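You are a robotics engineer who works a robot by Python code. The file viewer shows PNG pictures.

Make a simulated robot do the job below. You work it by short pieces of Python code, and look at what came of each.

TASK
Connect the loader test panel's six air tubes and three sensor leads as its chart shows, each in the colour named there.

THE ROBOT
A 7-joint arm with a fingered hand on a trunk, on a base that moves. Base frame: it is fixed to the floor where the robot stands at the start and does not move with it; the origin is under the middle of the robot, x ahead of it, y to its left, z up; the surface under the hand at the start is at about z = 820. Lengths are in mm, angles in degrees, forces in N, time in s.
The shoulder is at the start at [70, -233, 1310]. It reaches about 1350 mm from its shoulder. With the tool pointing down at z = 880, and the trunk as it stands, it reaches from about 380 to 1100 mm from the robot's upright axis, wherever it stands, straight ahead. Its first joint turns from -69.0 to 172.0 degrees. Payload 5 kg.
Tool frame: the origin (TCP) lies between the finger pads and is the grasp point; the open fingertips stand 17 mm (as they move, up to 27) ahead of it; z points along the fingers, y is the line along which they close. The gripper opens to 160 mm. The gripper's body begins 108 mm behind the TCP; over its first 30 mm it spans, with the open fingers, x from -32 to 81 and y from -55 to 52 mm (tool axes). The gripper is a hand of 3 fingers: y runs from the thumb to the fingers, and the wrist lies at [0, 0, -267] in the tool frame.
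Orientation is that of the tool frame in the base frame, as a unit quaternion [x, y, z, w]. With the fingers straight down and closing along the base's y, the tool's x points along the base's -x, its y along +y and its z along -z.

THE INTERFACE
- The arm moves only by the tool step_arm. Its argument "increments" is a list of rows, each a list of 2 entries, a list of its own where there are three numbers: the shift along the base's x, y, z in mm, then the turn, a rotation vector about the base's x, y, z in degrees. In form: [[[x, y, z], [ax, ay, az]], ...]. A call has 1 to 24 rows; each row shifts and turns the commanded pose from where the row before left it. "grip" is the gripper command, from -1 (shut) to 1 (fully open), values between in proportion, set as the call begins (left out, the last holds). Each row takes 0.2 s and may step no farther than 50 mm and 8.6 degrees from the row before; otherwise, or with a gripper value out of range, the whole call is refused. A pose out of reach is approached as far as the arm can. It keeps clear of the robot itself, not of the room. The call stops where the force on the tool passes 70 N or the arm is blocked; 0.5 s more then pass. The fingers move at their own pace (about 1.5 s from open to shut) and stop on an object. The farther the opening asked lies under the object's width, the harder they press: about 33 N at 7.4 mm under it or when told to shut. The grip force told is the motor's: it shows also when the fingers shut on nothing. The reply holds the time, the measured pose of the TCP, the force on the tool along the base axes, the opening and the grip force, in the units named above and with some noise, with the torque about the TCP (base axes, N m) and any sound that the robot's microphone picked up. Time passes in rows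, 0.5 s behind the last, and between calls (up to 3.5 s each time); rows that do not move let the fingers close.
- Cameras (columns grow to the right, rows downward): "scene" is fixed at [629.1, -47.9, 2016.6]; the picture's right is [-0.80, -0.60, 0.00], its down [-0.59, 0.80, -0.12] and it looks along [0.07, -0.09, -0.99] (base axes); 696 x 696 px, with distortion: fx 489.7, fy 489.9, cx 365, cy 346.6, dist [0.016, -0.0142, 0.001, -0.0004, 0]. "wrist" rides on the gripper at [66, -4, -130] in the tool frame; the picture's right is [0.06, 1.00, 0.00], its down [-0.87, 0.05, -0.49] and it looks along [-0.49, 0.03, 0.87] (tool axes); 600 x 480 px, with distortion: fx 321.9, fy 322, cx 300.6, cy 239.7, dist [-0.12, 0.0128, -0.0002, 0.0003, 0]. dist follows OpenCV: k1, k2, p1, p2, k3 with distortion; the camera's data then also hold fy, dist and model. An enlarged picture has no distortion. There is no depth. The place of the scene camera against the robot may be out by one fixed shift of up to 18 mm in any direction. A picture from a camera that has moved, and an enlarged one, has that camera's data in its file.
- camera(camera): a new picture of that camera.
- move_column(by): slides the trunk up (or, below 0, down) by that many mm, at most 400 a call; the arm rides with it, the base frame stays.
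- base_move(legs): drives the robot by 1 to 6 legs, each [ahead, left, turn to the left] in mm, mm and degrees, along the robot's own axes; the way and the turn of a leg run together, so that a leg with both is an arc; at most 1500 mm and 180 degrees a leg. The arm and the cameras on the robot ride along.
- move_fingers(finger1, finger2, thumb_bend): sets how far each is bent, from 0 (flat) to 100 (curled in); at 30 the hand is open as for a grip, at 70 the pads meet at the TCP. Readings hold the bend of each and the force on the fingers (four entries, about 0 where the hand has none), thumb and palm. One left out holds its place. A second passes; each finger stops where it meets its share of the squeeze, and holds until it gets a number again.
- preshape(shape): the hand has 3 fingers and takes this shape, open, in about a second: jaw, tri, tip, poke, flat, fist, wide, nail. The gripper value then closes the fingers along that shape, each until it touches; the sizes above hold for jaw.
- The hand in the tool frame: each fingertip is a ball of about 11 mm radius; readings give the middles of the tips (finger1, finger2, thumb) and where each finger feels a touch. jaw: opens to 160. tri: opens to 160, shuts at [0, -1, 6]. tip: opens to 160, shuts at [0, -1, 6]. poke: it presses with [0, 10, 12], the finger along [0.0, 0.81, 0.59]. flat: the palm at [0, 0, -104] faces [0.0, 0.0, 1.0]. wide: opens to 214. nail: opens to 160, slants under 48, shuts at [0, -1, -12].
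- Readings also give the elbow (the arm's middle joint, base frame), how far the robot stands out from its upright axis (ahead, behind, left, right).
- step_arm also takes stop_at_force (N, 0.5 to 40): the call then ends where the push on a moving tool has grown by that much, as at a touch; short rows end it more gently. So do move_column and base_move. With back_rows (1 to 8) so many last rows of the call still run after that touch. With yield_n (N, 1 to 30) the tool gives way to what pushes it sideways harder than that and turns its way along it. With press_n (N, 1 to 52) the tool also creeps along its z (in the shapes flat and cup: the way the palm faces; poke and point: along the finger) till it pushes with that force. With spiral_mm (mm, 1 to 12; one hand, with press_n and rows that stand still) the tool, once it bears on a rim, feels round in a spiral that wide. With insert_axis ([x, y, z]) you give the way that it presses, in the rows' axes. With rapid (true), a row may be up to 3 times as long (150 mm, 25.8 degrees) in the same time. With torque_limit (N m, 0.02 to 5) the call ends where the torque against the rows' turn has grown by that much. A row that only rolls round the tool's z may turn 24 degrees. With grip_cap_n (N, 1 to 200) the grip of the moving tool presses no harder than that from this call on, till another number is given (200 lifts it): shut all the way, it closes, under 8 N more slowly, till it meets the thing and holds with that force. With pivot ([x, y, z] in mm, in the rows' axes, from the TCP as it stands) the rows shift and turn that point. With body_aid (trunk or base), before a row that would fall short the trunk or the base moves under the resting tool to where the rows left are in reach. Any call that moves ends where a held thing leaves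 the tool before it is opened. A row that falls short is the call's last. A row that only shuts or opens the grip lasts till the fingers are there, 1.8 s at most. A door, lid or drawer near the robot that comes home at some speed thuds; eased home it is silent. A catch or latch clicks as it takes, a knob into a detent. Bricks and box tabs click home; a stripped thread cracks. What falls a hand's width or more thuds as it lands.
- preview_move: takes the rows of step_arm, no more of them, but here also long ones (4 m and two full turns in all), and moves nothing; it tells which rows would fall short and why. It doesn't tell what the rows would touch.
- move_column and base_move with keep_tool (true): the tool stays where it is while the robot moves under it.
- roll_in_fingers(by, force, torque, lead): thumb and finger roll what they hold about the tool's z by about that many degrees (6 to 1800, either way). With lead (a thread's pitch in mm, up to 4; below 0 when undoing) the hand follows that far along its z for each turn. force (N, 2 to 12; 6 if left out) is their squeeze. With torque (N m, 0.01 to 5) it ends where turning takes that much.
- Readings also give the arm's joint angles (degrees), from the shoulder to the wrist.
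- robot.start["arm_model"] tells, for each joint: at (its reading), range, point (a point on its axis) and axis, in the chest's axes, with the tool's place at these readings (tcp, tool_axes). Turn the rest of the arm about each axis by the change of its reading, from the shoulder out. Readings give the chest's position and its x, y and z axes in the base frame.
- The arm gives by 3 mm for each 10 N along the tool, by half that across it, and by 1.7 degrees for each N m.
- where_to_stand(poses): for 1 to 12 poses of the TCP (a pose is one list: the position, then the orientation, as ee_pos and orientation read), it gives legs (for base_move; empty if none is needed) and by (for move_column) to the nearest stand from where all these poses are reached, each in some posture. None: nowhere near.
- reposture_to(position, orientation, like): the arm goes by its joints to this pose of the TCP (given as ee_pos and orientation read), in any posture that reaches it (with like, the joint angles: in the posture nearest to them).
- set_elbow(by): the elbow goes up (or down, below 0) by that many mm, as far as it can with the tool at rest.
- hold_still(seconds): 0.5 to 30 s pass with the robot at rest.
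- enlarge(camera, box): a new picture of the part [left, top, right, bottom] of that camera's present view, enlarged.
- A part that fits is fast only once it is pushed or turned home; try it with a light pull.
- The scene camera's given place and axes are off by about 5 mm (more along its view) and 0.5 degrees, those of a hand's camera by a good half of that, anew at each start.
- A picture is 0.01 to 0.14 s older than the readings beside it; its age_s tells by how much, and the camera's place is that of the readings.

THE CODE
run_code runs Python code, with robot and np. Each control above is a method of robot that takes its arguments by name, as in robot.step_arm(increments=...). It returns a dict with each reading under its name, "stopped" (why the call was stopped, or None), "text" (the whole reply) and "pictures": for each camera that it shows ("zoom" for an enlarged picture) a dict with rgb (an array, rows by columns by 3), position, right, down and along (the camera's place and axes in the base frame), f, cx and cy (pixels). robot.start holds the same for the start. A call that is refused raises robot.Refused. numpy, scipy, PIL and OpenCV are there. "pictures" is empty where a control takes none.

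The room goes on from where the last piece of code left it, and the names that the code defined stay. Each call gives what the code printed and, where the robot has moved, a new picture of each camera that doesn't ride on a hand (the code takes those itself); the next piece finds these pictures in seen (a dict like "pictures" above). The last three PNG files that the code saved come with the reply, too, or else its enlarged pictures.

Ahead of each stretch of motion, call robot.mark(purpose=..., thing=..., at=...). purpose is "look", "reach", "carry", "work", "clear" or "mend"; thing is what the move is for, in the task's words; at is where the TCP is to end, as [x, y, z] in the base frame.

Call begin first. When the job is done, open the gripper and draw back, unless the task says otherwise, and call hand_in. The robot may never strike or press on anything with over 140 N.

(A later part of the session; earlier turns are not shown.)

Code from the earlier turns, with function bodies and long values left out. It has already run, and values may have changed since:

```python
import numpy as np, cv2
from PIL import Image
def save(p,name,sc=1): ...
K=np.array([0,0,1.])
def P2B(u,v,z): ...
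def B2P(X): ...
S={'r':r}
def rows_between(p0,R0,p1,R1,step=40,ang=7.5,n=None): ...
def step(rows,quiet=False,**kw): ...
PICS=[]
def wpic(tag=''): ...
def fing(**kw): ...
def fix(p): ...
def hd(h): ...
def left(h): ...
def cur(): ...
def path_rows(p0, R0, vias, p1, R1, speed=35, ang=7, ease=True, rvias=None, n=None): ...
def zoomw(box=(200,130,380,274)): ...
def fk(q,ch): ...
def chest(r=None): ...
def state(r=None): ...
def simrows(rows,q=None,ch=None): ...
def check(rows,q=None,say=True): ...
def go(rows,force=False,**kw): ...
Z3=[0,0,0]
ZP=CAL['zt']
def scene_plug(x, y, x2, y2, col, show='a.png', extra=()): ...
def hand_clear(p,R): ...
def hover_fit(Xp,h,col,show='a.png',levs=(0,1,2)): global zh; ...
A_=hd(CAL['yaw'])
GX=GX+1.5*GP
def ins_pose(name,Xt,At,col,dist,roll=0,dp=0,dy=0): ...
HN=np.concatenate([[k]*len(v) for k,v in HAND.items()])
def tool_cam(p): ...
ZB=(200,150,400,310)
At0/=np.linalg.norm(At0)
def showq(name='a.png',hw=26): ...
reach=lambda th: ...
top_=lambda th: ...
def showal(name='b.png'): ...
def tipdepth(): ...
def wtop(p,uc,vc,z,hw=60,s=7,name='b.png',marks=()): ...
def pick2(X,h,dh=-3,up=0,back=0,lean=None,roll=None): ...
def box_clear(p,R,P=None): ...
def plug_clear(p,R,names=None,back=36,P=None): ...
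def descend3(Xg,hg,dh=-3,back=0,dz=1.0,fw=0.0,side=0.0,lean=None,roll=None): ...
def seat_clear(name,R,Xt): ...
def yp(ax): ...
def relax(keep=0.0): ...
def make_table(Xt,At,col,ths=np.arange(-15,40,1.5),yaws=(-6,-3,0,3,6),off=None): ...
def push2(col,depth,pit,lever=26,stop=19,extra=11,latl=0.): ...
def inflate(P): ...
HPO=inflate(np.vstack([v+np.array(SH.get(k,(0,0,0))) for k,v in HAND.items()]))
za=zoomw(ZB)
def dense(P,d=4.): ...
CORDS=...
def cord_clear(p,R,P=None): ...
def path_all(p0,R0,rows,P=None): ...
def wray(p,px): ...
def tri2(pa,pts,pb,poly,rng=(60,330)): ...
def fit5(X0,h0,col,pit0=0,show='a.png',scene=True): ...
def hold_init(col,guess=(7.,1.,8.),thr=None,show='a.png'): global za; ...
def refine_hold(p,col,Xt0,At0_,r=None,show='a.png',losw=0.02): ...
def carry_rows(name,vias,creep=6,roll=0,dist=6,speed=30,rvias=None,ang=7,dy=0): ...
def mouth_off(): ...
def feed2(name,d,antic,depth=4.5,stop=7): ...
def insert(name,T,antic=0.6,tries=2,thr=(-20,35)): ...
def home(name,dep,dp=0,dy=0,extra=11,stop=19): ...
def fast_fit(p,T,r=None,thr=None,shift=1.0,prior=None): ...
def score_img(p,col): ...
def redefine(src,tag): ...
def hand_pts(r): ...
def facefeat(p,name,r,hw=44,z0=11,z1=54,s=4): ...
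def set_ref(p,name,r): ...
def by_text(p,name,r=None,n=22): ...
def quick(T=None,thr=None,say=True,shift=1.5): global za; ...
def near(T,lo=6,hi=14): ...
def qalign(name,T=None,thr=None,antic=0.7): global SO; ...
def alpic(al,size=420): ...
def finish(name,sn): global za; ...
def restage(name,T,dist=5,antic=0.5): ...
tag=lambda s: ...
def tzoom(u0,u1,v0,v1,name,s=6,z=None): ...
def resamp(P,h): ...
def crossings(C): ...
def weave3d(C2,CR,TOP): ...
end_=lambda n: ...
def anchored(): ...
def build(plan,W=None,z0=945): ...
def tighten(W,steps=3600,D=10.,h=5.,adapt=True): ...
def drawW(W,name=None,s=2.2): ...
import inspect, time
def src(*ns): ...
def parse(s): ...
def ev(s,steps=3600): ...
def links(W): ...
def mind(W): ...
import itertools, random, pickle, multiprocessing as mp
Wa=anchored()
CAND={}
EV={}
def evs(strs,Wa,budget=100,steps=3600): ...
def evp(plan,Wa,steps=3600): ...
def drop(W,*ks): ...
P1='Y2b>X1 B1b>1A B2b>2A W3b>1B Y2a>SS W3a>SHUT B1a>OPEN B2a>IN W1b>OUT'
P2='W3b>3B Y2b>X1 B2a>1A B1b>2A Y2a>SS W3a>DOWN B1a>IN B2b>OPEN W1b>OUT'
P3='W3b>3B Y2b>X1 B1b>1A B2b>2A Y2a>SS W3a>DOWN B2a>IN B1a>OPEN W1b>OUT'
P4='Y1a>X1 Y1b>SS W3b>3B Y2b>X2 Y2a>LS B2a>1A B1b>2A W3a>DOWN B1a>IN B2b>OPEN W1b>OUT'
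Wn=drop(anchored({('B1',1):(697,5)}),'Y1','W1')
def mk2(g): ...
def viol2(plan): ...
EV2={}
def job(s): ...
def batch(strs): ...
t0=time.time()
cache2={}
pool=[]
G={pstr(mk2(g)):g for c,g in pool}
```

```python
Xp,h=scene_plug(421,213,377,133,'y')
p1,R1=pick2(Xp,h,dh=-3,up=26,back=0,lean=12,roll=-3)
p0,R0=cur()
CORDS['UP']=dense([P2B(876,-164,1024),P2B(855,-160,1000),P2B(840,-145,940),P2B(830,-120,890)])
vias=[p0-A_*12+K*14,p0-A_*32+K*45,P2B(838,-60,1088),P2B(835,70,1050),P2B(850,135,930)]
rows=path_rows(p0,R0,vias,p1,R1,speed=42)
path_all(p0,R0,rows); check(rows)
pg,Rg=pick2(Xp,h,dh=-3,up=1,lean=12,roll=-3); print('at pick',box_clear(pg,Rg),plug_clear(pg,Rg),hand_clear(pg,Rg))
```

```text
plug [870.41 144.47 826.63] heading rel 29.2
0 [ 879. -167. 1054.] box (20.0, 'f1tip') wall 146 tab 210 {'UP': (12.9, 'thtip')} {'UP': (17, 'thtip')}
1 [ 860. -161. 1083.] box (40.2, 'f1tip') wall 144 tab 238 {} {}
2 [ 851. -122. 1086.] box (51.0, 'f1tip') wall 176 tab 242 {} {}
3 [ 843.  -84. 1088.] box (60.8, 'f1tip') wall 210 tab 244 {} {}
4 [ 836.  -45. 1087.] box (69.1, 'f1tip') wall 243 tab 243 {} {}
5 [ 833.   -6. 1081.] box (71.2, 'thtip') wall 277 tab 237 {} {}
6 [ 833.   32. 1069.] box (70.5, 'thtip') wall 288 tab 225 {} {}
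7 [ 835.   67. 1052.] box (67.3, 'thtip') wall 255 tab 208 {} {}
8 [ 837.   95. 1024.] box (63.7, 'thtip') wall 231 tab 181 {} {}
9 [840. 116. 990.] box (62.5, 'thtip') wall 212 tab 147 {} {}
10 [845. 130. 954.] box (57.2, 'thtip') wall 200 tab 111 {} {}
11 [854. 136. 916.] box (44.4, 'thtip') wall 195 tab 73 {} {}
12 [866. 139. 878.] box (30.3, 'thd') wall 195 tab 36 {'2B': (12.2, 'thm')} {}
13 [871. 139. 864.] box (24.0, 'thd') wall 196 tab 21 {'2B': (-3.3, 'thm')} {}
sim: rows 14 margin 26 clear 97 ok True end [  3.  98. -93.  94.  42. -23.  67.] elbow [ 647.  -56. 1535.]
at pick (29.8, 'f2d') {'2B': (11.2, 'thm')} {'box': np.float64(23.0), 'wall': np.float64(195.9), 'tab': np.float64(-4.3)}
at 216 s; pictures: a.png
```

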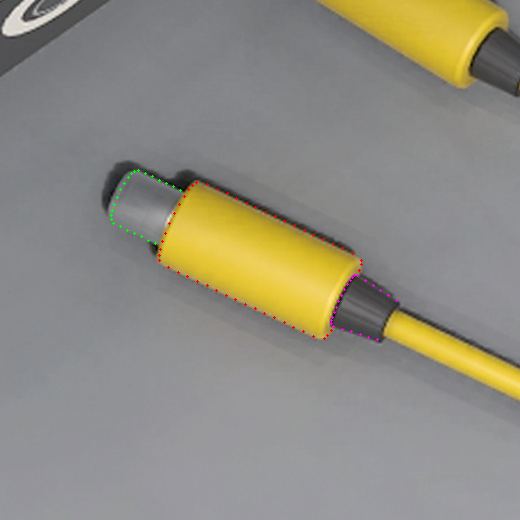

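```python
Xa,ha=scene_plug(499,178,465,93,'y',show=None)
for nme,X_,h_ in (('Y1b',Xp,h),('Y1a',Xa,ha)):
    for dh in (-3,-12,-20,-30):
        for roll in (-3,-8):
            for lean in (8,12):
                o=[]
                for up in (1,13,26,40,55):
                    pg,Rg=pick2(X_,h_,dh=dh,up=up,lean=lean,roll=roll); o.append(plug_clear(pg,Rg).get('2B',(25,))[0])
                pg,Rg=pick2(X_,h_,dh=dh,up=1,lean=lean,roll=roll); Q=pg+Rg.apply(HPO)
                print(nme,dh,roll,lean,o,box_clear(pg,Rg),'f1 low',round(Q[np.isin(HN,['f1tip','f1d']),2].min()-819.6,1),'th low',round(Q[np.isin(HN,['thtip','thd']),2].min()-819.6,1))
```

```text
plug [890.4  103.55 826.63] heading rel 22.6
Y1b -3 -3 8 [7.7, 4.2, -0.9, 10.2, 20.4] (27.2, 'f2d') f1 low 5.2 th low -2.1
Y1b -3 -3 12 [11.2, 6.9, -3.3, 8.5, 18.3] (29.8, 'f2d') f1 low 4.9 th low -3.9
Y1b -3 -8 8 [5.9, -2.1, 6.8, 15.5, 25] (28.5, 'thd') f1 low 3.5 th low 1.9
Y1b -3 -8 12 [10.0, 1.1, 4.3, 14.2, 23.4] (29.2, 'thd') f1 low 3.1 th low 0.0
Y1b -12 -3 8 [20.7, 11.8, 8.0, 16.1, 25] (31.7, 'f2d') f1 low 5.2 th low -2.1
Y1b -12 -3 12 [24.0, 14.4, 9.0, 15.1, 25] (33.9, 'thtip') f1 low 4.9 th low -3.9
Y1b -12 -8 8 [16.5, 10.7, 13.2, 23.5, 25] (33.1, 'f2d') f1 low 3.5 th low 1.9
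Y1b -12 -8 12 [19.6, 12.9, 13.3, 22.3, 25] (33.7, 'thtip') f1 low 3.1 th low 0.0
Y1b -20 -3 8 [25, 22.3, 20.2, 25, 25] (35.5, 'f2d') f1 low 5.2 th low -2.1
Y1b -20 -3 12 [25, 24.5, 21.4, 25, 25] (36.8, 'thtip') f1 low 4.9 th low -3.9
Y1b -20 -8 8 [25, 22.4, 23.8, 25, 25] (36.0, 'thtip') f1 low 3.5 th low 1.9
Y1b -20 -8 12 [25, 24.6, 24.8, 25, 25] (36.5, 'thtip') f1 low 3.1 th low 0.0
Y1b -30 -3 8 [25, 25, 25, 25, 25] (37.3, 'f1d') f1 low 5.2 th low -2.1
Y1b -30 -3 12 [25, 25, 25, 25, 25] (38.6, 'f1tip') f1 low 4.9 th low -3.9
Y1b -30 -8 8 [25, 25, 25, 25, 25] (36.8, 'f1d') f1 low 3.5 th low 1.9
Y1b -30 -8 12 [25, 25, 25, 25, 25] (38.8, 'f1d') f1 low 3.1 th low 0.0
Y1a -3 -3 8 [-4.6, -3.5, -4.0, -6.3, -4.3] (10.5, 'f2d') f1 low 5.2 th low -2.1
Y1a -3 -3 12 [-4.1, -5.4, -4.9, -6.4, -5.3] (13.2, 'f2d') f1 low 4.9 th low -3.9
Y1a -3 -8 8 [-5.1, -1.2, -4.8, -4.9, -1.5] (12.0, 'f2d') f1 low 3.5 th low 1.9
Y1a -3 -8 12 [-5.4, 0.3, -3.8, -5.7, -2.6] (14.9, 'f2d') f1 low 3.1 th low 0.0
Y1a -12 -3 8 [-3.7, -0.1, -0.9, -5.4, -2.1] (14.8, 'f2d') f1 low 5.2 th low -2.1
Y1a -12 -3 12 [-0.6, -1.2, -1.9, -5.4, -3.3] (17.7, 'f2d') f1 low 4.9 th low -3.9
Y1a -12 -8 8 [-1.4, 1.2, -3.0, -5.4, 0.7] (15.8, 'f2d') f1 low 3.5 th low 1.9
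Y1a -12 -8 12 [-2.5, 2.6, -2.8, -5.9, -0.3] (17.6, 'thtip') f1 low 3.1 th low 0.0
Y1a -20 -3 8 [-1.5, 1.4, -0.4, -4.9, 1.2] (18.0, 'f2m') f1 low 5.2 th low -2.1
Y1a -20 -3 12 [1.3, 1.7, 0.1, -3.4, 0.1] (20.8, 'thtip') f1 low 4.9 th low -3.9
Y1a -20 -8 8 [1.1, 3.2, -1.2, -5.4, 5.5] (18.1, 'f2m') f1 low 3.5 th low 1.9
Y1a -20 -8 12 [2.8, 5.2, -0.1, -5.8, 4.3] (20.3, 'thtip') f1 low 3.1 th low 0.0
Y1a -30 -3 8 [6.2, 8.7, 4.8, -0.4, 5.2] (13.5, 'f1d') f1 low 5.2 th low -2.1
Y1a -30 -3 12 [8.8, 10.6, 5.8, -0.0, 4.3] (15.6, 'f1d') f1 low 4.9 th low -3.9
Y1a -30 -8 8 [9.4, 10.6, 4.3, -2.4, 9.3] (12.7, 'f1d') f1 low 3.5 th low 1.9
Y1a -30 -8 12 [11.9, 12.8, 5.3, -2.8, 8.5] (14.7, 'f1d') f1 low 3.1 th low 0.0
at 216 s; pictures: 568_zoom.png
```

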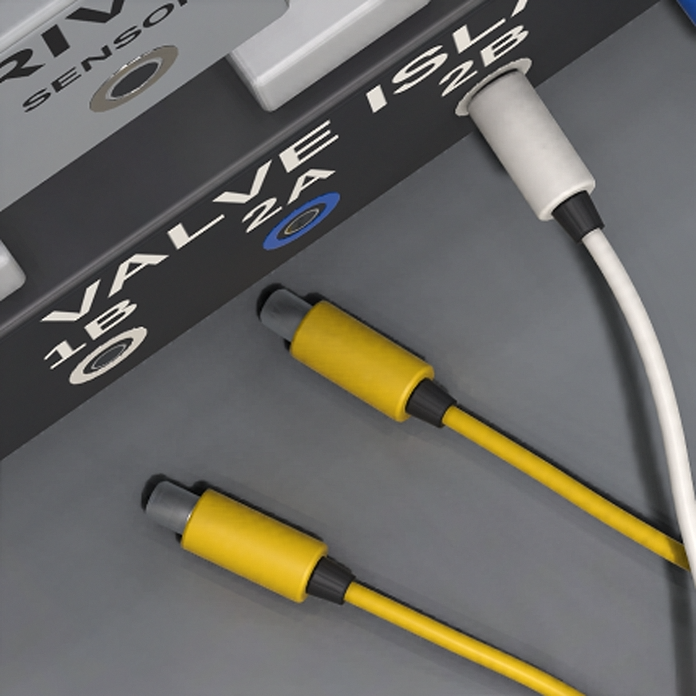

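```python
for lean,roll in ((12,-6),(16,-8),(16,-6),(20,-10)):
    o=[]
    for up,dh in ((1,-6),(13,-6),(26,-14),(40,-14)):
        pg,Rg=pick2(Xp,h,dh=dh,up=up,lean=lean,roll=roll); o.append(plug_clear(pg,Rg).get('2B',(25,))[0])
    pg,Rg=pick2(Xp,h,dh=-6,up=1,lean=lean,roll=roll); Q=pg+Rg.apply(HPO)
    print(lean,roll,o,'f1 low',round(Q[np.isin(HN,['f1tip','f1d']),2].min()-819.6,1),'th low',round(Q[np.isin(HN,['thtip','thd']),2].min()-819.6,1),'cam low',round(Q[HN=='cam',2].min()-819.6))
p1,R1=pick2(Xp,h,dh=-14,up=26,lean=14,roll=-6)
rows=path_rows(p0,R0,vias,p1,R1,speed=42); ok,q1=check(rows)
for (u,v,z,hh,pt) in ((740,320,1420,70,25),(740,320,1420,50,15),(680,310,1400,90,25),(700,300,1400,29,25),(700,300,1400,29,40),(620,300,1360,110,20)):
    pa,Ra=pick2(P2B(u,v,z),hh-17.5,dh=0,lean=14+pt,roll=-6)
    rr=path_rows(p1,R1,[P2B(845,230,900),P2B(800,310,1100)],pa,Ra,speed=45); print(u,v,z,hh,pt,hand_clear(pa,Ra)['wall']); ok,q2=check(rr,q1)
    pb,Rb=ins_pose('X2',GX,At0,'y',6,-15,8,0); rr=path_rows(pa,Ra,[P2B(700,0,1200),P2B(760,-200,950)],pb,Rb,speed=45); check(rr,q2)
```

```text
12 -6 [14.9, 5.7, 14.1, 21.4] f1 low 3.8 th low -1.5 cam low 42
16 -8 [17.0, 7.4, 16.8, 23.4] f1 low 2.8 th low -1.8 cam low 32
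16 -6 [18.8, 8.8, 15.1, 20.7] f1 low 3.5 th low -3.3 cam low 32
20 -10 [18.9, 9.8, 19.6, 25] f1 low 1.9 th low -2.0 cam low 22
sim: rows 14 margin 24 clear 106 ok True end [  3.  98. -89.  99.  33. -37.  72.] elbow [ 648.  -53. 1538.]
740 320 1420 70 25 39.1
sim: rows 16 margin 7 clear 145 ok True end [ 11. 140. -86. 117.  62.  10.  48.] elbow [ 469.  -99. 1893.]
sim: rows 21 margin 3 clear 37 ok True end [  32.  106. -129.   97.   18.  -35.   95.] elbow [ 620. -137. 1590.]
740 320 1420 50 15 35.3
sim: rows 16 margin 3 clear 91 ok True end [ 36. 144. -74. 128.  13.  -5.  54.] elbow [ 408. -265. 1850.]
sim: rows 21 margin 3 clear -28 ok False end [  74.  125. -141.   98.    2.  -32.   70.] elbow [ 514. -331. 1548.]
680 310 1400 90 25 48.1
sim: rows 16 margin 12 clear 144 ok True end [  9. 135. -87. 112.  71.  28.  46.] elbow [ 501.  -88. 1864.]
sim: rows 20 margin 3 clear 15 ok True end [  28.  105. -127.   97.   19.  -35.   97.] elbow [ 624. -125. 1589.]
700 300 1400 29 25 43.5
sim: rows 16 margin 3 clear 125 ok False end [ 17. 144. -78. 141.  37. -41.  52.] elbow [ 430. -139. 1911.]
sim: rows 20 margin 3 clear 71 ok False end [   2.  102. -109.   95.   24.  -34.  104.] elbow [ 641.  -66. 1576.]
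700 300 1400 29 40 43.7
sim: rows 16 margin 3 clear 130 ok False end [ 18. 127. -88. 141.  81. -43.   8.] elbow [ 544. -130. 1790.]
sim: rows 20 margin 3 clear 59 ok False end [  35.  105. -132.   95.   20.  -33.   95.] elbow [ 621. -139. 1582.]
620 300 1360 110 20 50.7
sim: rows 16 margin 13 clear 127 ok True end [  6. 132. -83. 109.  71.  46.  42.] elbow [ 525.  -67. 1843.]
sim: rows 20 margin 3 clear -1 ok True end [  26.  105. -126.   97.   19.  -35.   97.] elbow [ 626. -121. 1589.]
at 216 s; pictures: none, as the robot has not moved
```

```python
print(robot.start['arm_model'][0] if isinstance(robot.start['arm_model'],list) else {k:(v if k!='joints' else [j['range'] for j in v]) for k,v in robot.start['arm_model'].items()}); print(B2P(S['r']['chest']['position']) if isinstance(S['r'].get('chest'),dict) else [ (k,v) for k,v in S['r'].items() if 'chest' in k or 'trunk' in k or 'column' in k])
def trace(rows,q):
    o=simrows(rows,q)[1::2]
    for x in o[::3]+[o[-1]]: print('    ',x[0].round(),round(x[1]),round(x[2]),B2P(fk(x[0],chest())[2][3]).round())
    return o[-1][0]
for (u,v,z,hh,pt) in ((440,300,1270,110,15),(440,300,1270,70,15),(440,300,1270,40,10)):
    pm,Rm=pick2(P2B(790,312,1200),55-17.5,dh=0,lean=14+pt,roll=-6); pa,Ra=pick2(P2B(u,v,z),hh-17.5,dh=0,lean=14+pt,roll=-6)
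    print(u,v,z,hh,pt,hand_clear(pm,Rm)['wall'],hand_clear(pa,Ra)['wall'])
    q2=trace(path_rows(p1,R1,[P2B(845,230,900)],pm,Rm,speed=45),q1); q2=trace(path_rows(pm,Rm,[],pa,Ra,speed=45),q2); print('  back')
    rr=path_rows(pa,Ra,[P2B(600,0,1150),P2B(760,-200,950)],pb,Rb,speed=45); trace(rr,q2)
```

```text
{'at': [98.54, 27.7, -99.37, 96.55, -83.83, 6.63, 68.62], 'range': [[-66.0, 170.0], [-23.0, 147.0], [-147.0, 147.0], [2.0, 144.0], [-84.0, 84.0], [-115.0, 115.0], [-172.0, 172.0]], 'point': [[63.2, -141.2, 1.3], [63.2, -229.1, 1.6], [210.6, -307.4, 24.7], [572.6, -457.0, 75.3], [766.6, -80.2, 34.1], [777.6, -84.7, -59.4], [778.1, -85.0, -114.4]], 'axis': [[0.0, -1.0, 0.0031], [0.1536, -0.0031, -0.9881], [0.8749, -0.4644, 0.1374], [-0.0767, 0.1473, 0.9861], [0.9237, -0.3618, 0.1259], [0.3649, 0.931, -0.0017], [0.0092, -0.0054, -0.9999]], 'slides': [False, False, False, False, False, False, False], 'tcp': [780.1, -86.1, -326.1], 'tool_axes': [[-1.0, 0.0003, -0.0092], [0.0003, 1.0, -0.0054], [0.0092, -0.0054, -0.9999]]}
[('trunk travel left (down, up)', [-888.0, 52.0]), ('chest position', [-130.6, 58.9, 1497.3]), ('chest axes', [[0.4545, 0.8908, 0.0001], [-0.8908, 0.4544, 0.0061], [0.0054, -0.0028, 1.0]])]
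440 300 1270 110 15 44.4 50.6
     [  4.  98. -88. 100.  33. -36.  69.] 44 147 [ 648.  -53. 1538.]
     [  5. 102. -84. 105.  41. -31.  54.] 39 160 [ 644.  -54. 1573.]
     [  5. 111. -84. 111.  47. -21.  46.] 33 167 [ 622.  -59. 1665.]
     [  5. 123. -84. 115.  51. -10.  45.] 24 195 [ 577.  -63. 1767.]
     [  6. 124. -85. 116.  52.  -9.  45.] 23 197 [ 569.  -64. 1780.]
     [  5. 125. -86. 117.  54.  -5.  42.] 22 203 [ 565.  -64. 1787.]
     [  3. 129. -88. 124.  59.  12.  30.] 18 215 [ 546.  -55. 1819.]
     [ -0. 133. -85. 130.  59.  28.  19.] 14 202 [ 526.  -27. 1853.]
     [ -3. 135. -82. 133.  57.  34.  14.] 11 189 [ 514.   -7. 1869.]
  back
     [ -2. 135. -87. 134.  58.  33.  14.] 10 218 [ 514.  -16. 1868.]
     [   2.  132. -108.  133.   66.   28.   15.] 11 197 [ 527.  -60. 1842.]
     [   9.  126. -124.  129.   72.   18.   20.] 12 104 [ 550. -105. 1794.]
     [  16.  120. -137.  124.   76.    4.   29.] 8 42 [ 572. -140. 1733.]
     [  17.  109. -144.  115.   81.  -14.   42.] 3 1 [ 614. -123. 1639.]
     [  17.  103. -140.  108.   67.  -32.   64.] 7 17 [ 630. -108. 1587.]
     [  22.  105. -125.   99.   25.  -36.   94.] 22 120 [ 628. -112. 1591.]
     [  23.  104. -124.   97.   20.  -35.   98.] 23 134 [ 628. -111. 1587.]
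440 300 1270 70 15 44.4 59.0
     [  4.  98. -88. 100.  33. -36.  69.] 44 147 [ 648.  -53. 1538.]
     [  5. 102. -84. 105.  41. -31.  54.] 39 160 [ 644.  -54. 1573.]
     [  5. 111. -84. 111.  47. -21.  46.] 33 167 [ 622.  -59. 1665.]
     [  5. 123. -84. 115.  51. -10.  45.] 24 195 [ 577.  -63. 1767.]
     [  6. 124. -85. 116.  52.  -9.  45.] 23 197 [ 569.  -64. 1780.]
     [  6. 125. -85. 119.  53.  -9.  42.] 22 200 [ 564.  -65. 1789.]
     [  6. 130. -89. 133.  57.  -8.  30.] 11 210 [ 539.  -69. 1825.]
     [-19. 132. -87. 141.  81.   1.  22.] 3 211 [ 552.   79. 1823.]
     [-19. 131. -87. 141.  81.   8.  20.] 3 214 [ 554.   76. 1821.]
  back
     [-16. 130. -91. 141.  81.   9.  20.] 3 234 [ 558.   56. 1817.]
     [  -4.  125. -110.  137.   81.    8.   23.] 3 186 [ 570.  -30. 1789.]
     [   6.  121. -124.  130.   81.    3.   30.] 3 110 [ 579.  -92. 1750.]
     [  14.  115. -135.  121.   81.   -6.   40.] 3 49 [ 594. -124. 1697.]
     [  20.  107. -144.  110.   81.  -18.   52.] 3 2 [ 617. -127. 1621.]
     [  17.   99. -143.   98.   71.  -31.   73.] 4 -3 [ 637.  -98. 1547.]
     [  22.   99. -134.   87.   40.  -30.   97.] 13 72 [ 638.  -96. 1538.]
     [  23.   98. -132.   86.   36.  -29.  100.] 15 83 [ 639.  -95. 1535.]
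440 300 1270 40 10 44.0 49.3
     [  4.  98. -88. 100.  33. -36.  69.] 44 147 [ 648.  -53. 1539.]
     [  5. 103. -84. 105.  37. -30.  56.] 39 156 [ 642.  -55. 1583.]
     [  6. 113. -82. 111.  41. -19.  49.] 33 166 [ 616.  -60. 1682.]
     [  6. 125. -82. 115.  44.  -8.  48.] 22 187 [ 565.  -65. 1786.]
     [  6. 127. -83. 116.  44.  -6.  49.] 20 190 [ 557.  -66. 1799.]
     [  6. 128. -83. 120.  44.  -9.  47.] 19 189 [ 549.  -68. 1811.]
     [  8. 133. -85. 139.  47. -23.  39.] 5 186 [ 520.  -78. 1846.]
     [-29. 137. -80. 141.  81. -16.  41.] 3 128 [ 530.  162. 1833.]
     [-29. 138. -81. 141.  81. -10.  43.] 3 128 [ 526.  162. 1838.]
  back
     [-27. 136. -84. 140.  81.  -9.  43.] 3 145 [ 534.  145. 1833.]
     [-21. 129. -97. 134.  81.  -6.  46.] 3 219 [ 569.   71. 1799.]
     [ -16.  121. -106.  125.   81.   -8.   53.] 3 149 [ 597.   17. 1749.]
     [ -14.  113. -113.  114.   81.  -12.   63.] 3 80 [ 623.  -17. 1681.]
     [ -13.  104. -117.  100.   79.  -18.   75.] 5 21 [ 641.  -45. 1598.]
     [ -12.   95. -118.   85.   69.  -23.   93.] 15 -4 [ 647.  -65. 1519.]
     [  -8.   91. -114.   68.   51.  -18.  112.] 33 4 [ 645.  -70. 1471.]
     [  -8.   90. -113.   66.   48.  -16.  114.] 34 -11 [ 645.  -71. 1463.]
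at 216 s; pictures: none, as the robot has not moved
```

```python
p0,R0=cur(); p1,R1=pick2(Xp,h,dh=-14,up=26,lean=14,roll=-6)
vias=[p0-A_*12+K*14,p0-A_*32+K*45,P2B(838,-60,1088),P2B(835,70,1050),P2B(850,135,930)]
rows=path_rows(p0,R0,vias,p1,R1,speed=42)
robot.mark(purpose='clear',thing='blue tube at LIFT CYLINDER UP',at=(p0-A_*32+K*45).round().tolist())
ok,_=check(rows); assert ok
step(rows[:2],quiet=True) if False else None
robot.mark(purpose='reach',thing='yellow sensor lead, plug for X2',at=p1.round().tolist())
r=go(rows); state()
x=hover_fit(Xp,h,'y'); wpic('hovY1b')
```

```text
sim: rows 14 margin 24 clear 106 ok True end [  3.  98. -89.  99.  33. -37.  72.] elbow [ 648.  -53. 1538.]
sim: rows 14 margin 24 clear 106 ok True end [  3.  98. -89.  99.  33. -37.  72.] elbow [ 648.  -53. 1538.]
t 219.8 P [873.03 141.26 864.7 ] F(uvz) [-0.87  1.09  1.  ] M [-0.04, 0.0, -0.03] open 29.9 gf 0.1 J [4.4, 98.3, -89.6, 99.0, 32.6, -37.0, 72.0] stop: None
J [4.4, 98.3, -89.6, 99.0, 32.6, -37.0, 72.0] elbow [ 643.  -49. 1540.] cl 141 P [873.03 141.26 864.7 ] base [-137.3, 61.5, 63.1] ff [0.0, 0.0, 0.0, 0.1, 0.1, 0.1] stop None []
hover fit: along,lateral,turn [ 1.94  0.06 -1.05] cost -0.5
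at 220 s; pictures: scene, a.png
```

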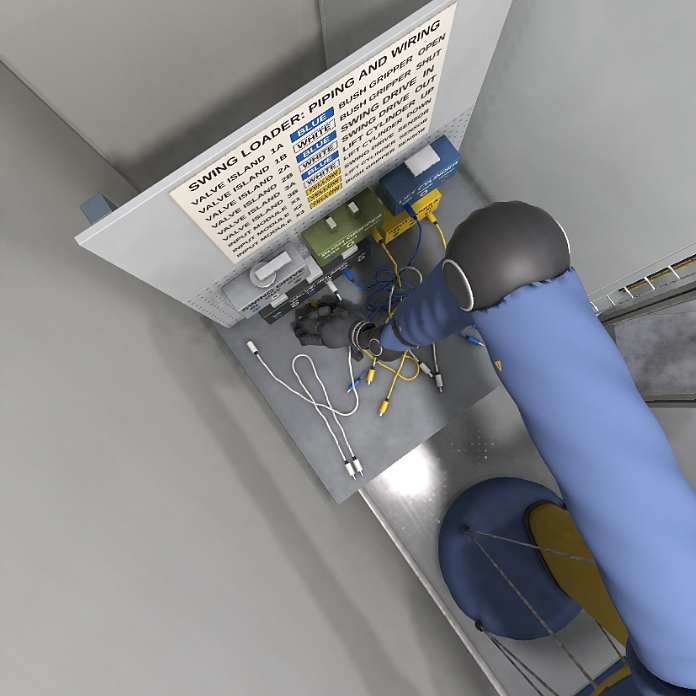

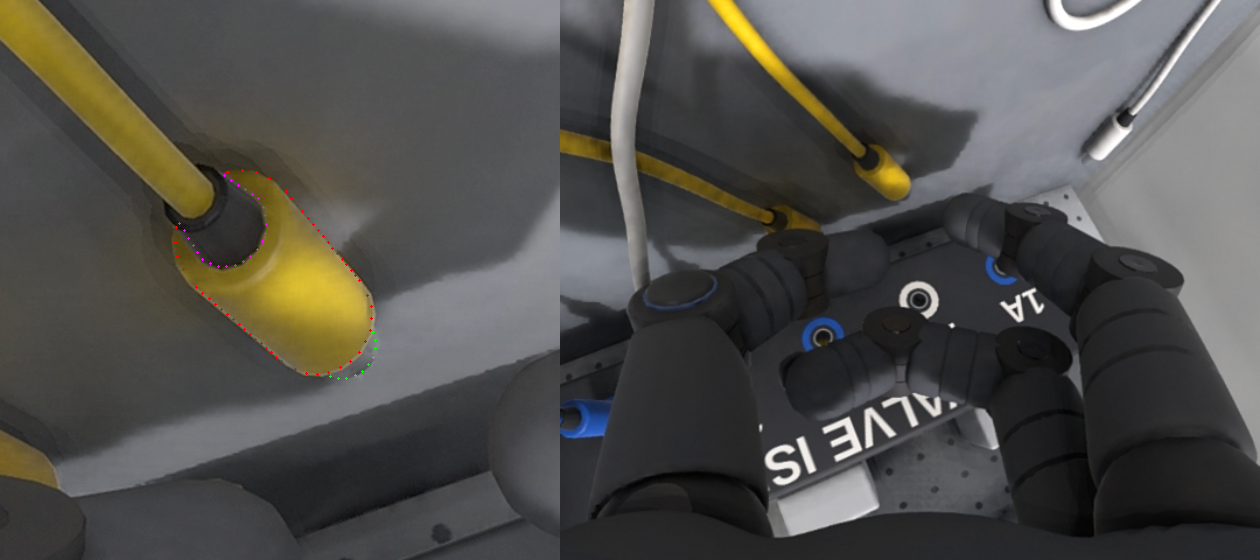

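```python
def tclear(p,R,X,h,P=None):
    Q=p+R.apply(HPO if P is None else P); d=Q-X; a=np.clip(d@hd(h),-22,24); dd=np.linalg.norm(d-a[:,None]*hd(h),axis=1)-np.where(abs(a)>14,4,7); i=dd.argmin(); return round(float(dd[i]),1),str(HN[i])
Xg=Xp+left(h)*x[1]+hd(h)*x[0]*.5
pg,Rg=pick2(Xg,h,dh=-6,up=1,lean=14,roll=-6); print(tclear(pg,Rg,Xa,ha),tclear(pg,Rg,Xg,h))
if tclear(pg,Rg,Xa,ha)[0]>1:
    robot.mark(purpose='reach',thing='yellow sensor lead, plug for X2',at=pg.round().tolist())
    r=descend3(Xg,h,dh=-6,back=0,dz=1,lean=14,roll=-6); z=zoomw((160,120,440,344)); save(z,'a.png')
```

```text
(-5.8, 'thtip') (2.4, 'thtip')
at 220 s; pictures: none, as the robot has not moved
```

```python
for dh in (-6,-14,-22):
    for roll in (-6,-10,-14):
        for lean in (8,14):
            o=[]
            for back in (0,4):
                pg,Rg=pick2(Xg,h,dh=dh,up=1,back=back,lean=lean,roll=roll); o.append(tclear(pg,Rg,Xa,ha)[0])
            Q=pg+Rg.apply(HPO); ft=pg+Rg.apply(np.array(S['r']['fingertips']))
            print(dh,roll,lean,o,'f1 low',round(Q[np.isin(HN,['f1tip','f1d']),2].min()-819.6,1),'th low',round(Q[np.isin(HN,['thtip','thd']),2].min()-819.6,1),'tip z above axis',(ft[[0,2],2]-ZP).round(1))
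pg,Rg=pick2(Xg,h,dh=-6,up=1,lean=14,roll=-6); Q=pg+Rg.apply(HPO)-Xg
im=np.full((500,1200,3),255,np.uint8)
for q,n in zip(Q,HN):
    c=(200,0,0) if n.startswith('th') else (0,0,200)
    cv2.circle(im,(int(300-q@left(h)*4),int(450-(q[2]+7)*4)),1,c,-1); cv2.circle(im,(int(900-q@left(h)*4),int(150-q@hd(h)*4)),1,c,-1) if q[2]<15 else None
for X_ in (Xg,Xa):
    d=X_-Xg; cv2.circle(im,(int(300-d@left(h)*4),450-28),28,(0,150,0),1); cv2.rectangle(im,(int(900-d@left(h)*4-28),int(150-d@hd(h)*4-56)),(int(900-d@left(h)*4+28),int(150-d@hd(h)*4+56)),(0,150,0),1)
cv2.line(im,(0,450),(600,450),(0,0,0),1); Image.fromarray(im).save('a.png'); print(S['r']['fingertips'])
```

```text
-6 -6 8 [-4.7, -2.8] f1 low 4.2 th low 0.3 tip z above axis [8.4 6.3]
-6 -6 14 [-5.8, -2.9] f1 low 3.7 th low -2.4 tip z above axis [8.  5.6]
-6 -10 8 [-1.5, -1.4] f1 low 2.8 th low 3.1 tip z above axis [7. 8.]
-6 -10 14 [-3.1, -2.8] f1 low 2.3 th low 0.7 tip z above axis [6.5 7.2]
-6 -14 8 [1.6, 1.6] f1 low 1.4 th low 4.6 tip z above axis [5.5 9.6]
-6 -14 14 [-0.2, -0.1] f1 low 1.0 th low 3.7 tip z above axis [5.1 8.8]
-14 -6 8 [-2.4, -1.2] f1 low 4.2 th low 0.3 tip z above axis [8.4 6.3]
-14 -6 14 [-2.1, -2.0] f1 low 3.7 th low -2.4 tip z above axis [8.  5.6]
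-14 -10 8 [-0.3, 1.8] f1 low 2.8 th low 3.1 tip z above axis [7. 8.]
-14 -10 14 [-1.1, 0.8] f1 low 2.3 th low 0.7 tip z above axis [6.5 7.2]
-14 -14 8 [2.5, 4.6] f1 low 1.4 th low 4.6 tip z above axis [5.5 9.6]
-14 -14 14 [1.3, 3.9] f1 low 1.0 th low 3.7 tip z above axis [5.1 8.8]
-22 -6 8 [1.8, 3.9] f1 low 4.2 th low 0.3 tip z above axis [8.4 6.3]
-22 -6 14 [1.5, 3.8] f1 low 3.7 th low -2.4 tip z above axis [8.  5.6]
-22 -10 8 [4.0, 5.8] f1 low 2.8 th low 3.1 tip z above axis [7. 8.]
-22 -10 14 [3.4, 5.5] f1 low 2.3 th low 0.7 tip z above axis [6.5 7.2]
-22 -14 8 [6.7, 8.2] f1 low 1.4 th low 4.6 tip z above axis [5.5 9.6]
-22 -14 14 [6.1, 7.9] f1 low 1.0 th low 3.7 tip z above axis [5.1 8.8]
[[15.2, 21.0, 5.7], [-14.9, -25.5, -52.4], [-0.4, -20.4, -3.1]]
at 220 s; pictures: a.png
```

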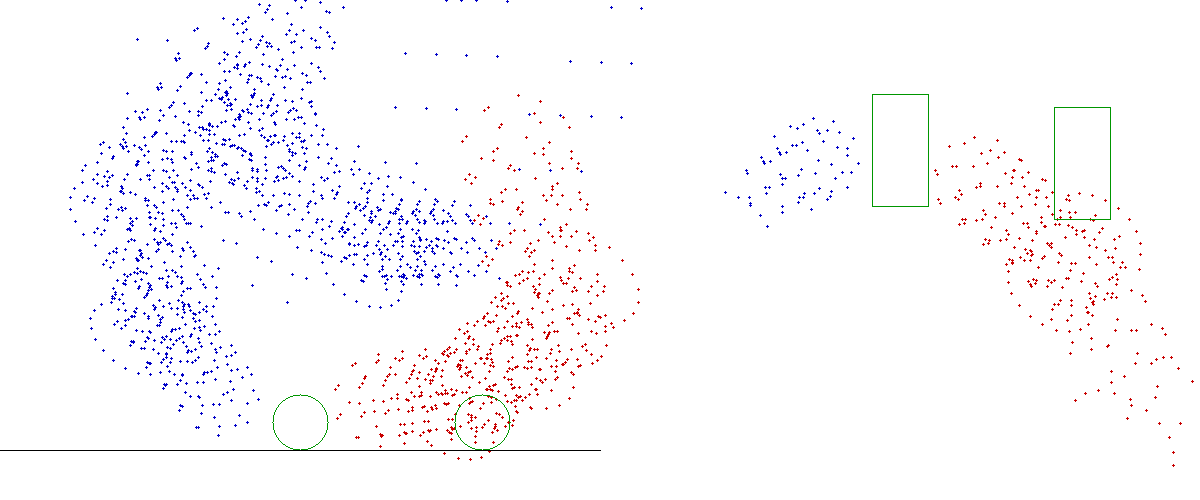

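```python
pg,Rg=pick2(Xg,h,dh=-12,up=.5,back=0,lean=12,roll=-12); print(tclear(pg,Rg,Xa,ha),tclear(pg,Rg,Xg,h),plug_clear(pg,Rg))
robot.mark(purpose='reach',thing='yellow sensor lead, plug for X2',at=pg.round().tolist())
r=descend3(Xg,h,dh=-12,back=0,dz=.5,lean=12,roll=-12); z=zoomw((160,120,440,344)); save(z,'a.png')
```

```text
(-1.1, 'thmid') (1.6, 'thtip') {'2B': (17.6, 'thm')}
sim: rows 3 margin 45 clear 128 ok True end [  5.  97. -88.  98.  24. -37.  71.] elbow [ 649.  -51. 1527.]
t 221.0 P [867.62 139.45 839.6 ] F(uvz) [-1.18 -0.58  5.8 ] M [-0.05, 0.06, 0.03] open 28.9 gf 2.4 J [5.1, 97.3, -87.4, 98.3, 24.0, -37.2, 70.7] stop: None
vs plan along,left,z [-1.9  0.2  0.7] ff [3.5, 0.0, 0.0, 0.1, 1.4, 0.1] [array([863., 166., 820.]), None, array([871.,  94., 827.])]
at 221 s; pictures: scene, a.png
```

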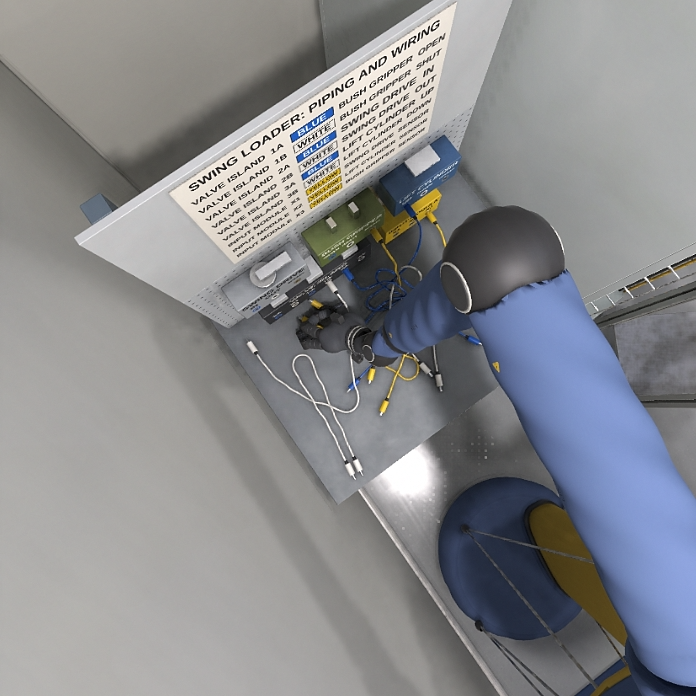

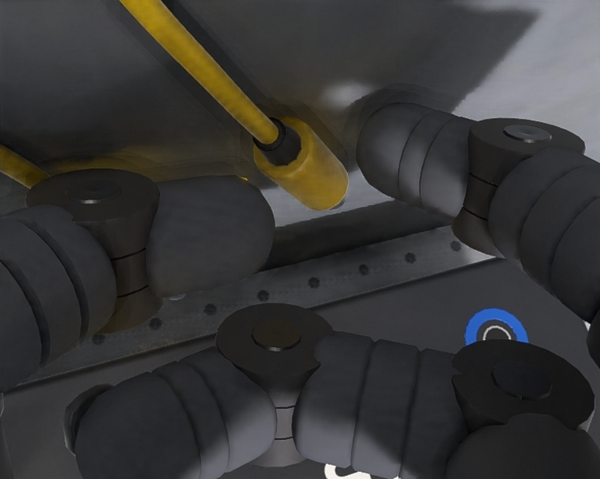

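```python
r=fing(finger1=77)
r=step([[(K*4).tolist(),Z3],[(K*6).tolist(),Z3]]); r=fing(thumb_bend=66)
def hold0(col,guess=(7.,1.,8.),thr=None,show='a.png'):
    global za
    T=make_table(np.array(guess,float),At0,col,ths=np.arange(-27,19,3.),yaws=(-4,0,4),off=0.)
    za=zoomw(ZB); Xt,At,tt,c=fast_fit(za,T,thr=thr,shift=4.5); print('first guess',Xt,tt,round(c,2))
    return refine_hold(za,col,Xt,At,show=show)
X,ax=hold0('y')
```

```text
t 225.8 bend [73.0, 100.0, 60.0] tips [[15.2, 7.3, 0.5], [-14.9, -25.5, -52.4], [0.3, -20.1, -6.5]] ff [9.1, 0.0, 0.0, 0.0, 2.2, 0.0] gf 5.9 F(uvz) [-0.27  2.53  7.4 ] stop None
t 226.7 P [870.46 139.09 847.9 ] F(uvz) [-0.28  0.54  0.6 ] M [-0.02, -0.01, 0.01] open 7.3 gf 0.1 J [5.1, 98.1, -87.4, 99.1, 24.3, -37.3, 70.7] stop: None
t 227.7 bend [75.0, 100.0, 67.0] tips [[15.2, 0.0, -2.4], [-14.9, -25.5, -52.4], [0.0, -11.7, -2.3]] ff [0.0, 0.0, 0.0, 0.1, 0.0, 0.0] gf 0.0 F(uvz) [ 0.71  0.75 -0.1 ] stop None
first guess [ 7.41 -3.86  8.44] [16.87  3.89] -0.08
hold [ 9.04 -6.04 10.36] [-0.79  0.57  0.23] cost -0.13 x [-2.1 -2.4  0.8  5.4  2.8] | pinch behind centre 1.7 off axis 12.7 yaw,pitch [29.8 32.1]
at 228 s; pictures: scene, a.png
```

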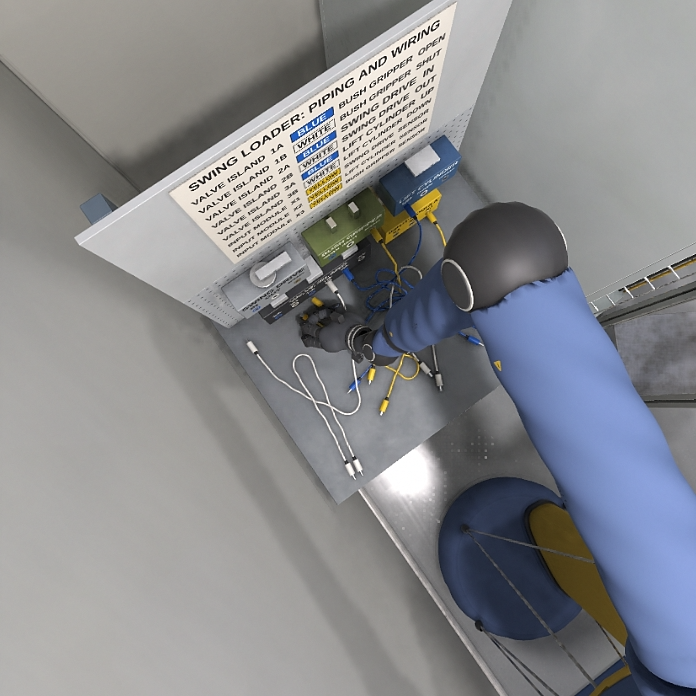

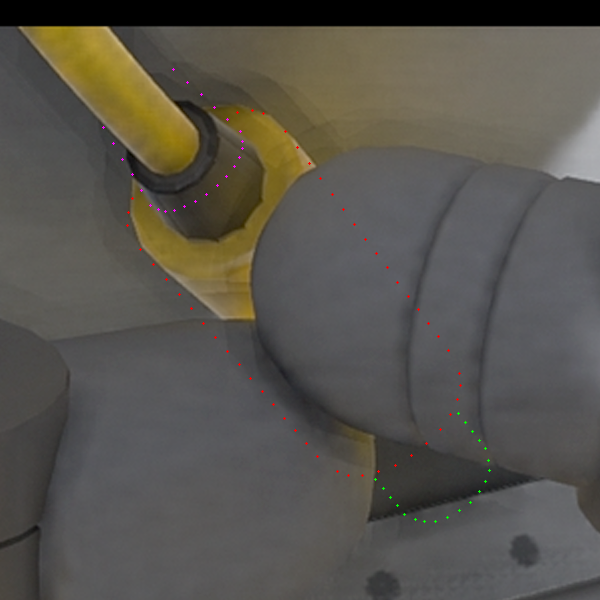

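```python
robot.mark(purpose='mend',thing='yellow sensor lead, plug for X2',at=cur()[0].round().tolist())
r=fing(finger1=65,thumb_bend=61)
Xq,hq,pq=fit5(Xg,h,'y',scene=False); p=wpic('y1b2'); save(p,'b.png',1.6)
```

```text
t 229.0 bend [65.0, 100.0, 62.0] tips [[15.6, 20.1, 5.5], [-14.9, -25.5, -52.4], [0.1, -21.0, -2.4]] ff [0.0, 0.0, 0.0, 0.1, 0.0, 0.1] gf 0.1 F(uvz) [ 1.04 -0.3   0.4 ] stop None
plug [874.63 139.27 824.84] heading rel 26.0 pitch -0.0 cost -0.46
at 229 s; pictures: scene, a.png, b.png
```

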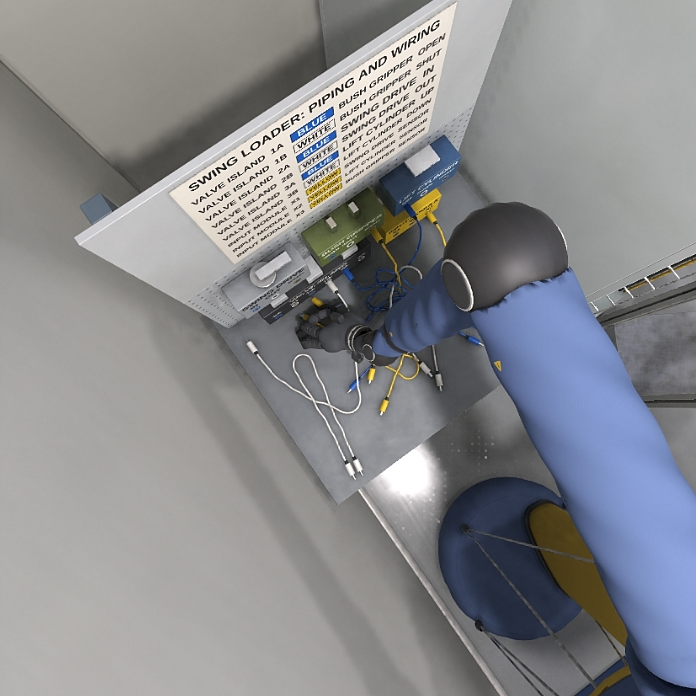

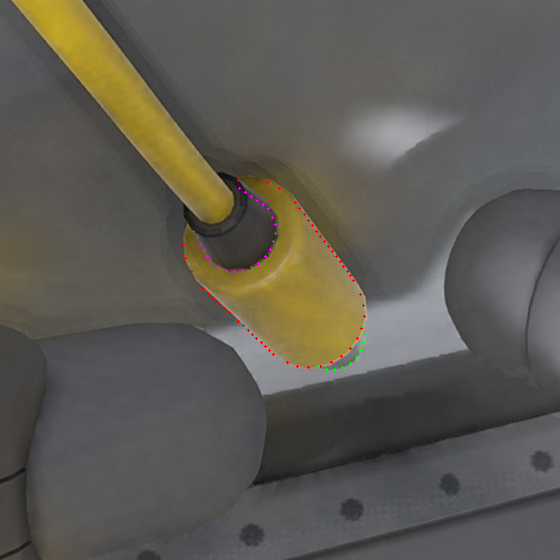

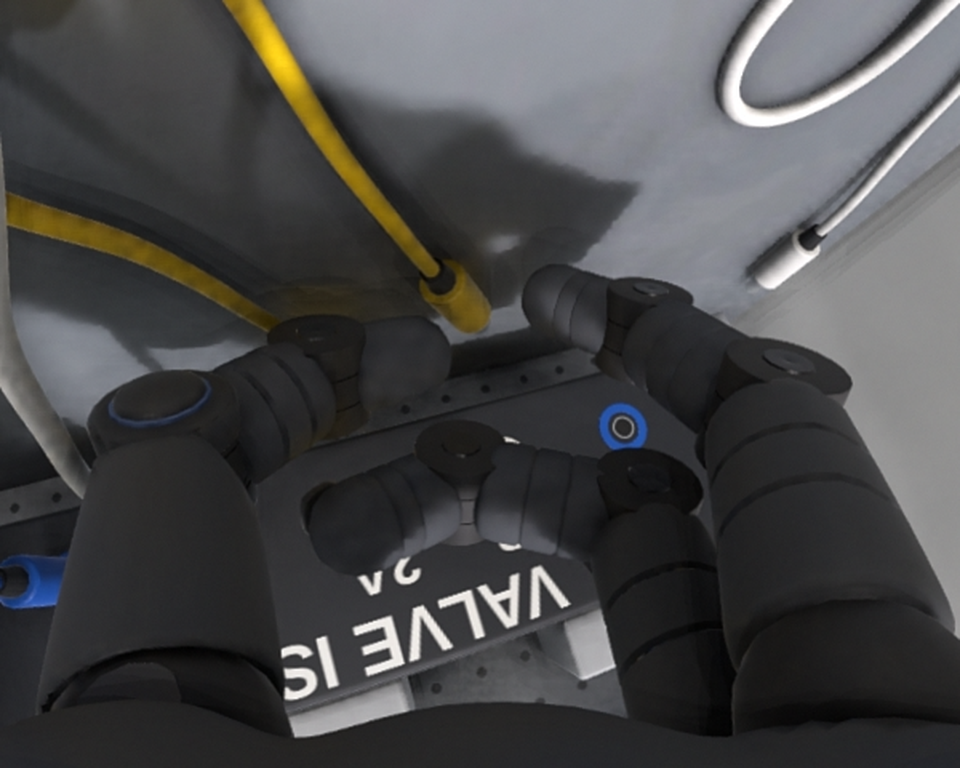

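```python
cam=np.array(fix(PICS[-1])['position']); Xq=cam+(Xq-cam)*(ZP-cam[2])/(Xq[2]-cam[2]); print(B2P(Xq))
p0,R0=cur(); pa,Ra=pick2(Xq+left(hq)*1,hq,dh=-12,up=4,lean=10,roll=-10); pb,Rb=pick2(Xq+left(hq)*9,hq,dh=-10,up=1.5,lean=10,roll=-7); pg,Rg=pick2(Xq+left(hq)*17,hq,dh=-8,up=1,back=-1,lean=10,roll=-4.5)
for a,b in ((pa,Ra),(pb,Rb),(pg,Rg)): Q=a+b.apply(HPO); print(tclear(a,b,Xa,ha),'f1 low',round(Q[np.isin(HN,['f1tip','f1d']),2].min()-819.6,1),'th low',round(Q[np.isin(HN,['thtip','thd']),2].min()-819.6,1))
rows=rows_between(p0,R0,pa,Ra,n=1)+rows_between(pa,Ra,pb,Rb,n=1)+rows_between(pb,Rb,pg,Rg,n=1)
robot.mark(purpose='mend',thing='yellow sensor lead, plug for X2',at=pg.round().tolist())
r=go(rows); t,R=cur(); print(B2P(t-pg),r['finger forces'],[None if q is None else B2P(t+R.apply(q)).round() for q in r.get('touch',[])])
Xq2,hq2,pq=fit5(Xq+left(hq)*15,hq,'y',scene=False); print('plug in tool',R.inv().apply(Xq2-t),'want',GX)
```

```text
[871.01 138.3  826.63]
(1.8, 'thtip') f1 low 5.6 th low 5.5
(1.2, 'thmid') f1 low 4.2 th low 0.7
(1.4, 'thmid') f1 low 4.5 th low -1.8
sim: rows 3 margin 45 clear 130 ok True end [  4.  97. -89.  97.  32. -30.  73.] elbow [ 649.  -52. 1526.]
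t 230.1 P [864.89 148.13 839.3 ] F(uvz) [ 0.1   0.03 -0.1 ] M [-0.05, 0.04, -0.01] open 28.4 gf 0.1 J [4.1, 97.2, -89.2, 96.7, 31.2, -30.7, 72.8] stop: None
[0.33 1.82 1.17] [0.0, 0.0, 0.0, 0.1, 0.1, 0.0] []
plug [868.7  153.91 826.64] heading rel 29.8 pitch 0.6 cost -0.58
plug in tool [ 5.47 -2.9  12.76] want [7.7  0.14 9.79]
at 230 s; pictures: scene, a.png
```

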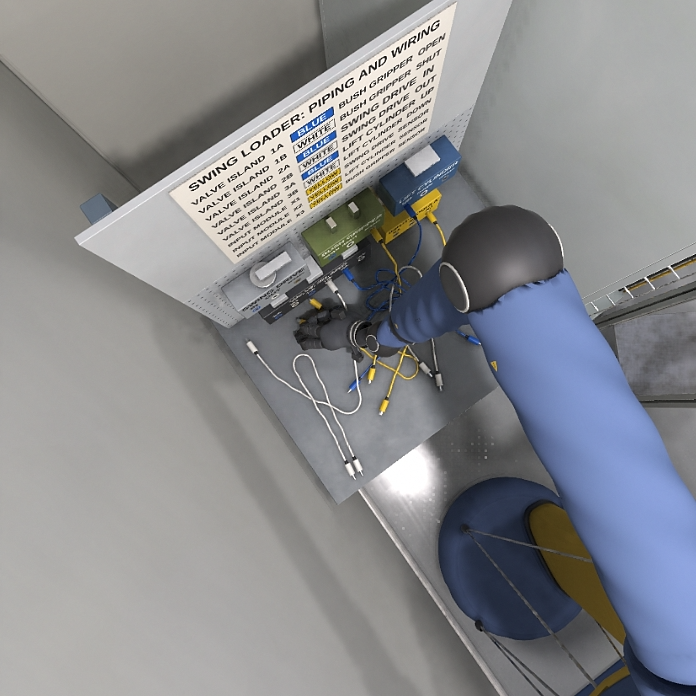

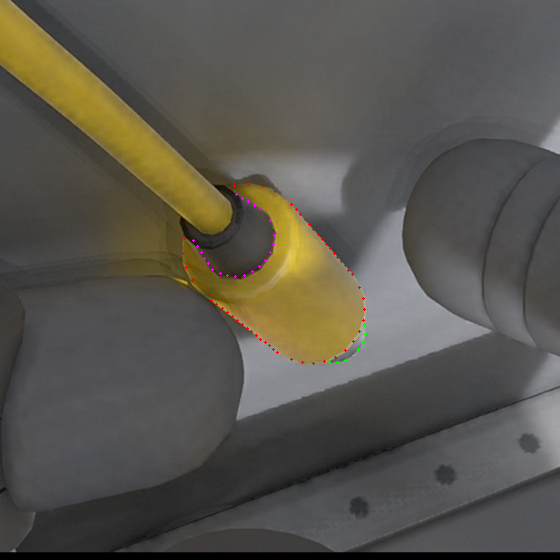

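```python
r=step([[(hd(hq2)*4.0-K*1.3).tolist(),Z3]]); r=fing(finger1=77); ff=r['finger forces']
if ff[4]>4 and B2P(r['contact_force'])[2]<6:
    r=step([[(K*4).tolist(),Z3],[(K*6).tolist(),Z3]]); r=fing(thumb_bend=66); X,ax=hold0('y')
else: save(zoomw(ZB),'a.png')
```

```text
t 230.8 P [869.68 149.22 837.5 ] F(uvz) [-0.71 -1.06  3.  ] M [-0.14, 0.05, -0.05] open 28.2 gf 1.4 J [4.2, 97.0, -89.0, 96.0, 30.8, -30.3, 73.1] stop: None
t 232.1 bend [74.0, 100.0, 62.0] tips [[15.7, 4.1, -1.3], [-14.9, -25.5, -52.4], [-0.1, -20.2, -3.5]] ff [14.6, 0.1, 0.0, 0.0, 16.8, 0.0] gf 15.6 F(uvz) [-1.23 -0.07  6.9 ] stop None
at 232 s; pictures: scene, a.png
```

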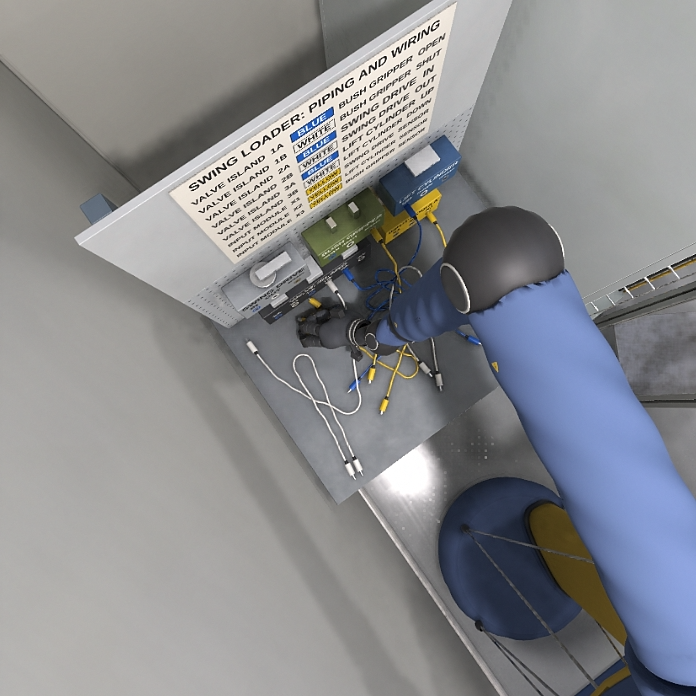

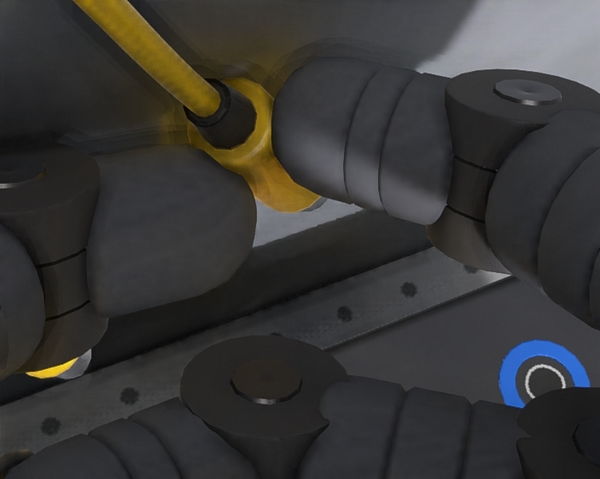

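```python
robot.mark(purpose='carry',thing='yellow sensor lead, plug for X2',at=P2B(790,312,1200).round().tolist())
r=step([[(K*4).tolist(),Z3],[(K*6).tolist(),Z3]]); r=fing(thumb_bend=66); X,ax=hold0('y'); print(r['fingertips'])
```

```text
t 233.8 P [868.54 149.18 850.  ] F(uvz) [-0.18  0.57  0.1 ] M [0.0, 0.03, -0.02] open 13.0 gf 11.9 J [4.1, 98.1, -89.0, 97.1, 31.2, -30.3, 73.0] stop: None
t 234.7 bend [71.0, 100.0, 69.0] tips [[15.4, 10.1, 2.4], [-14.9, -25.5, -52.4], [-0.3, -11.7, 1.6]] ff [18.5, 0.1, 0.1, 0.0, 19.5, 0.0] gf 18.7 F(uvz) [ 0.25 -0.13 -0.7 ] stop None
first guess [9.02 0.04 9.19] [-7.72 -0.49] -0.33
hold [ 8.64 -0.24  9.98] [-0.66  0.34  0.68] cost -0.369 x [-0.3  0.   0.9 -1.1 -1.1] | pinch behind centre 4.9 off axis 6.4 yaw,pitch [27.1  2.9]
[[15.4, 10.1, 2.4], [-14.9, -25.5, -52.4], [-0.3, -11.7, 1.6]]
at 235 s; pictures: scene, a.png
```

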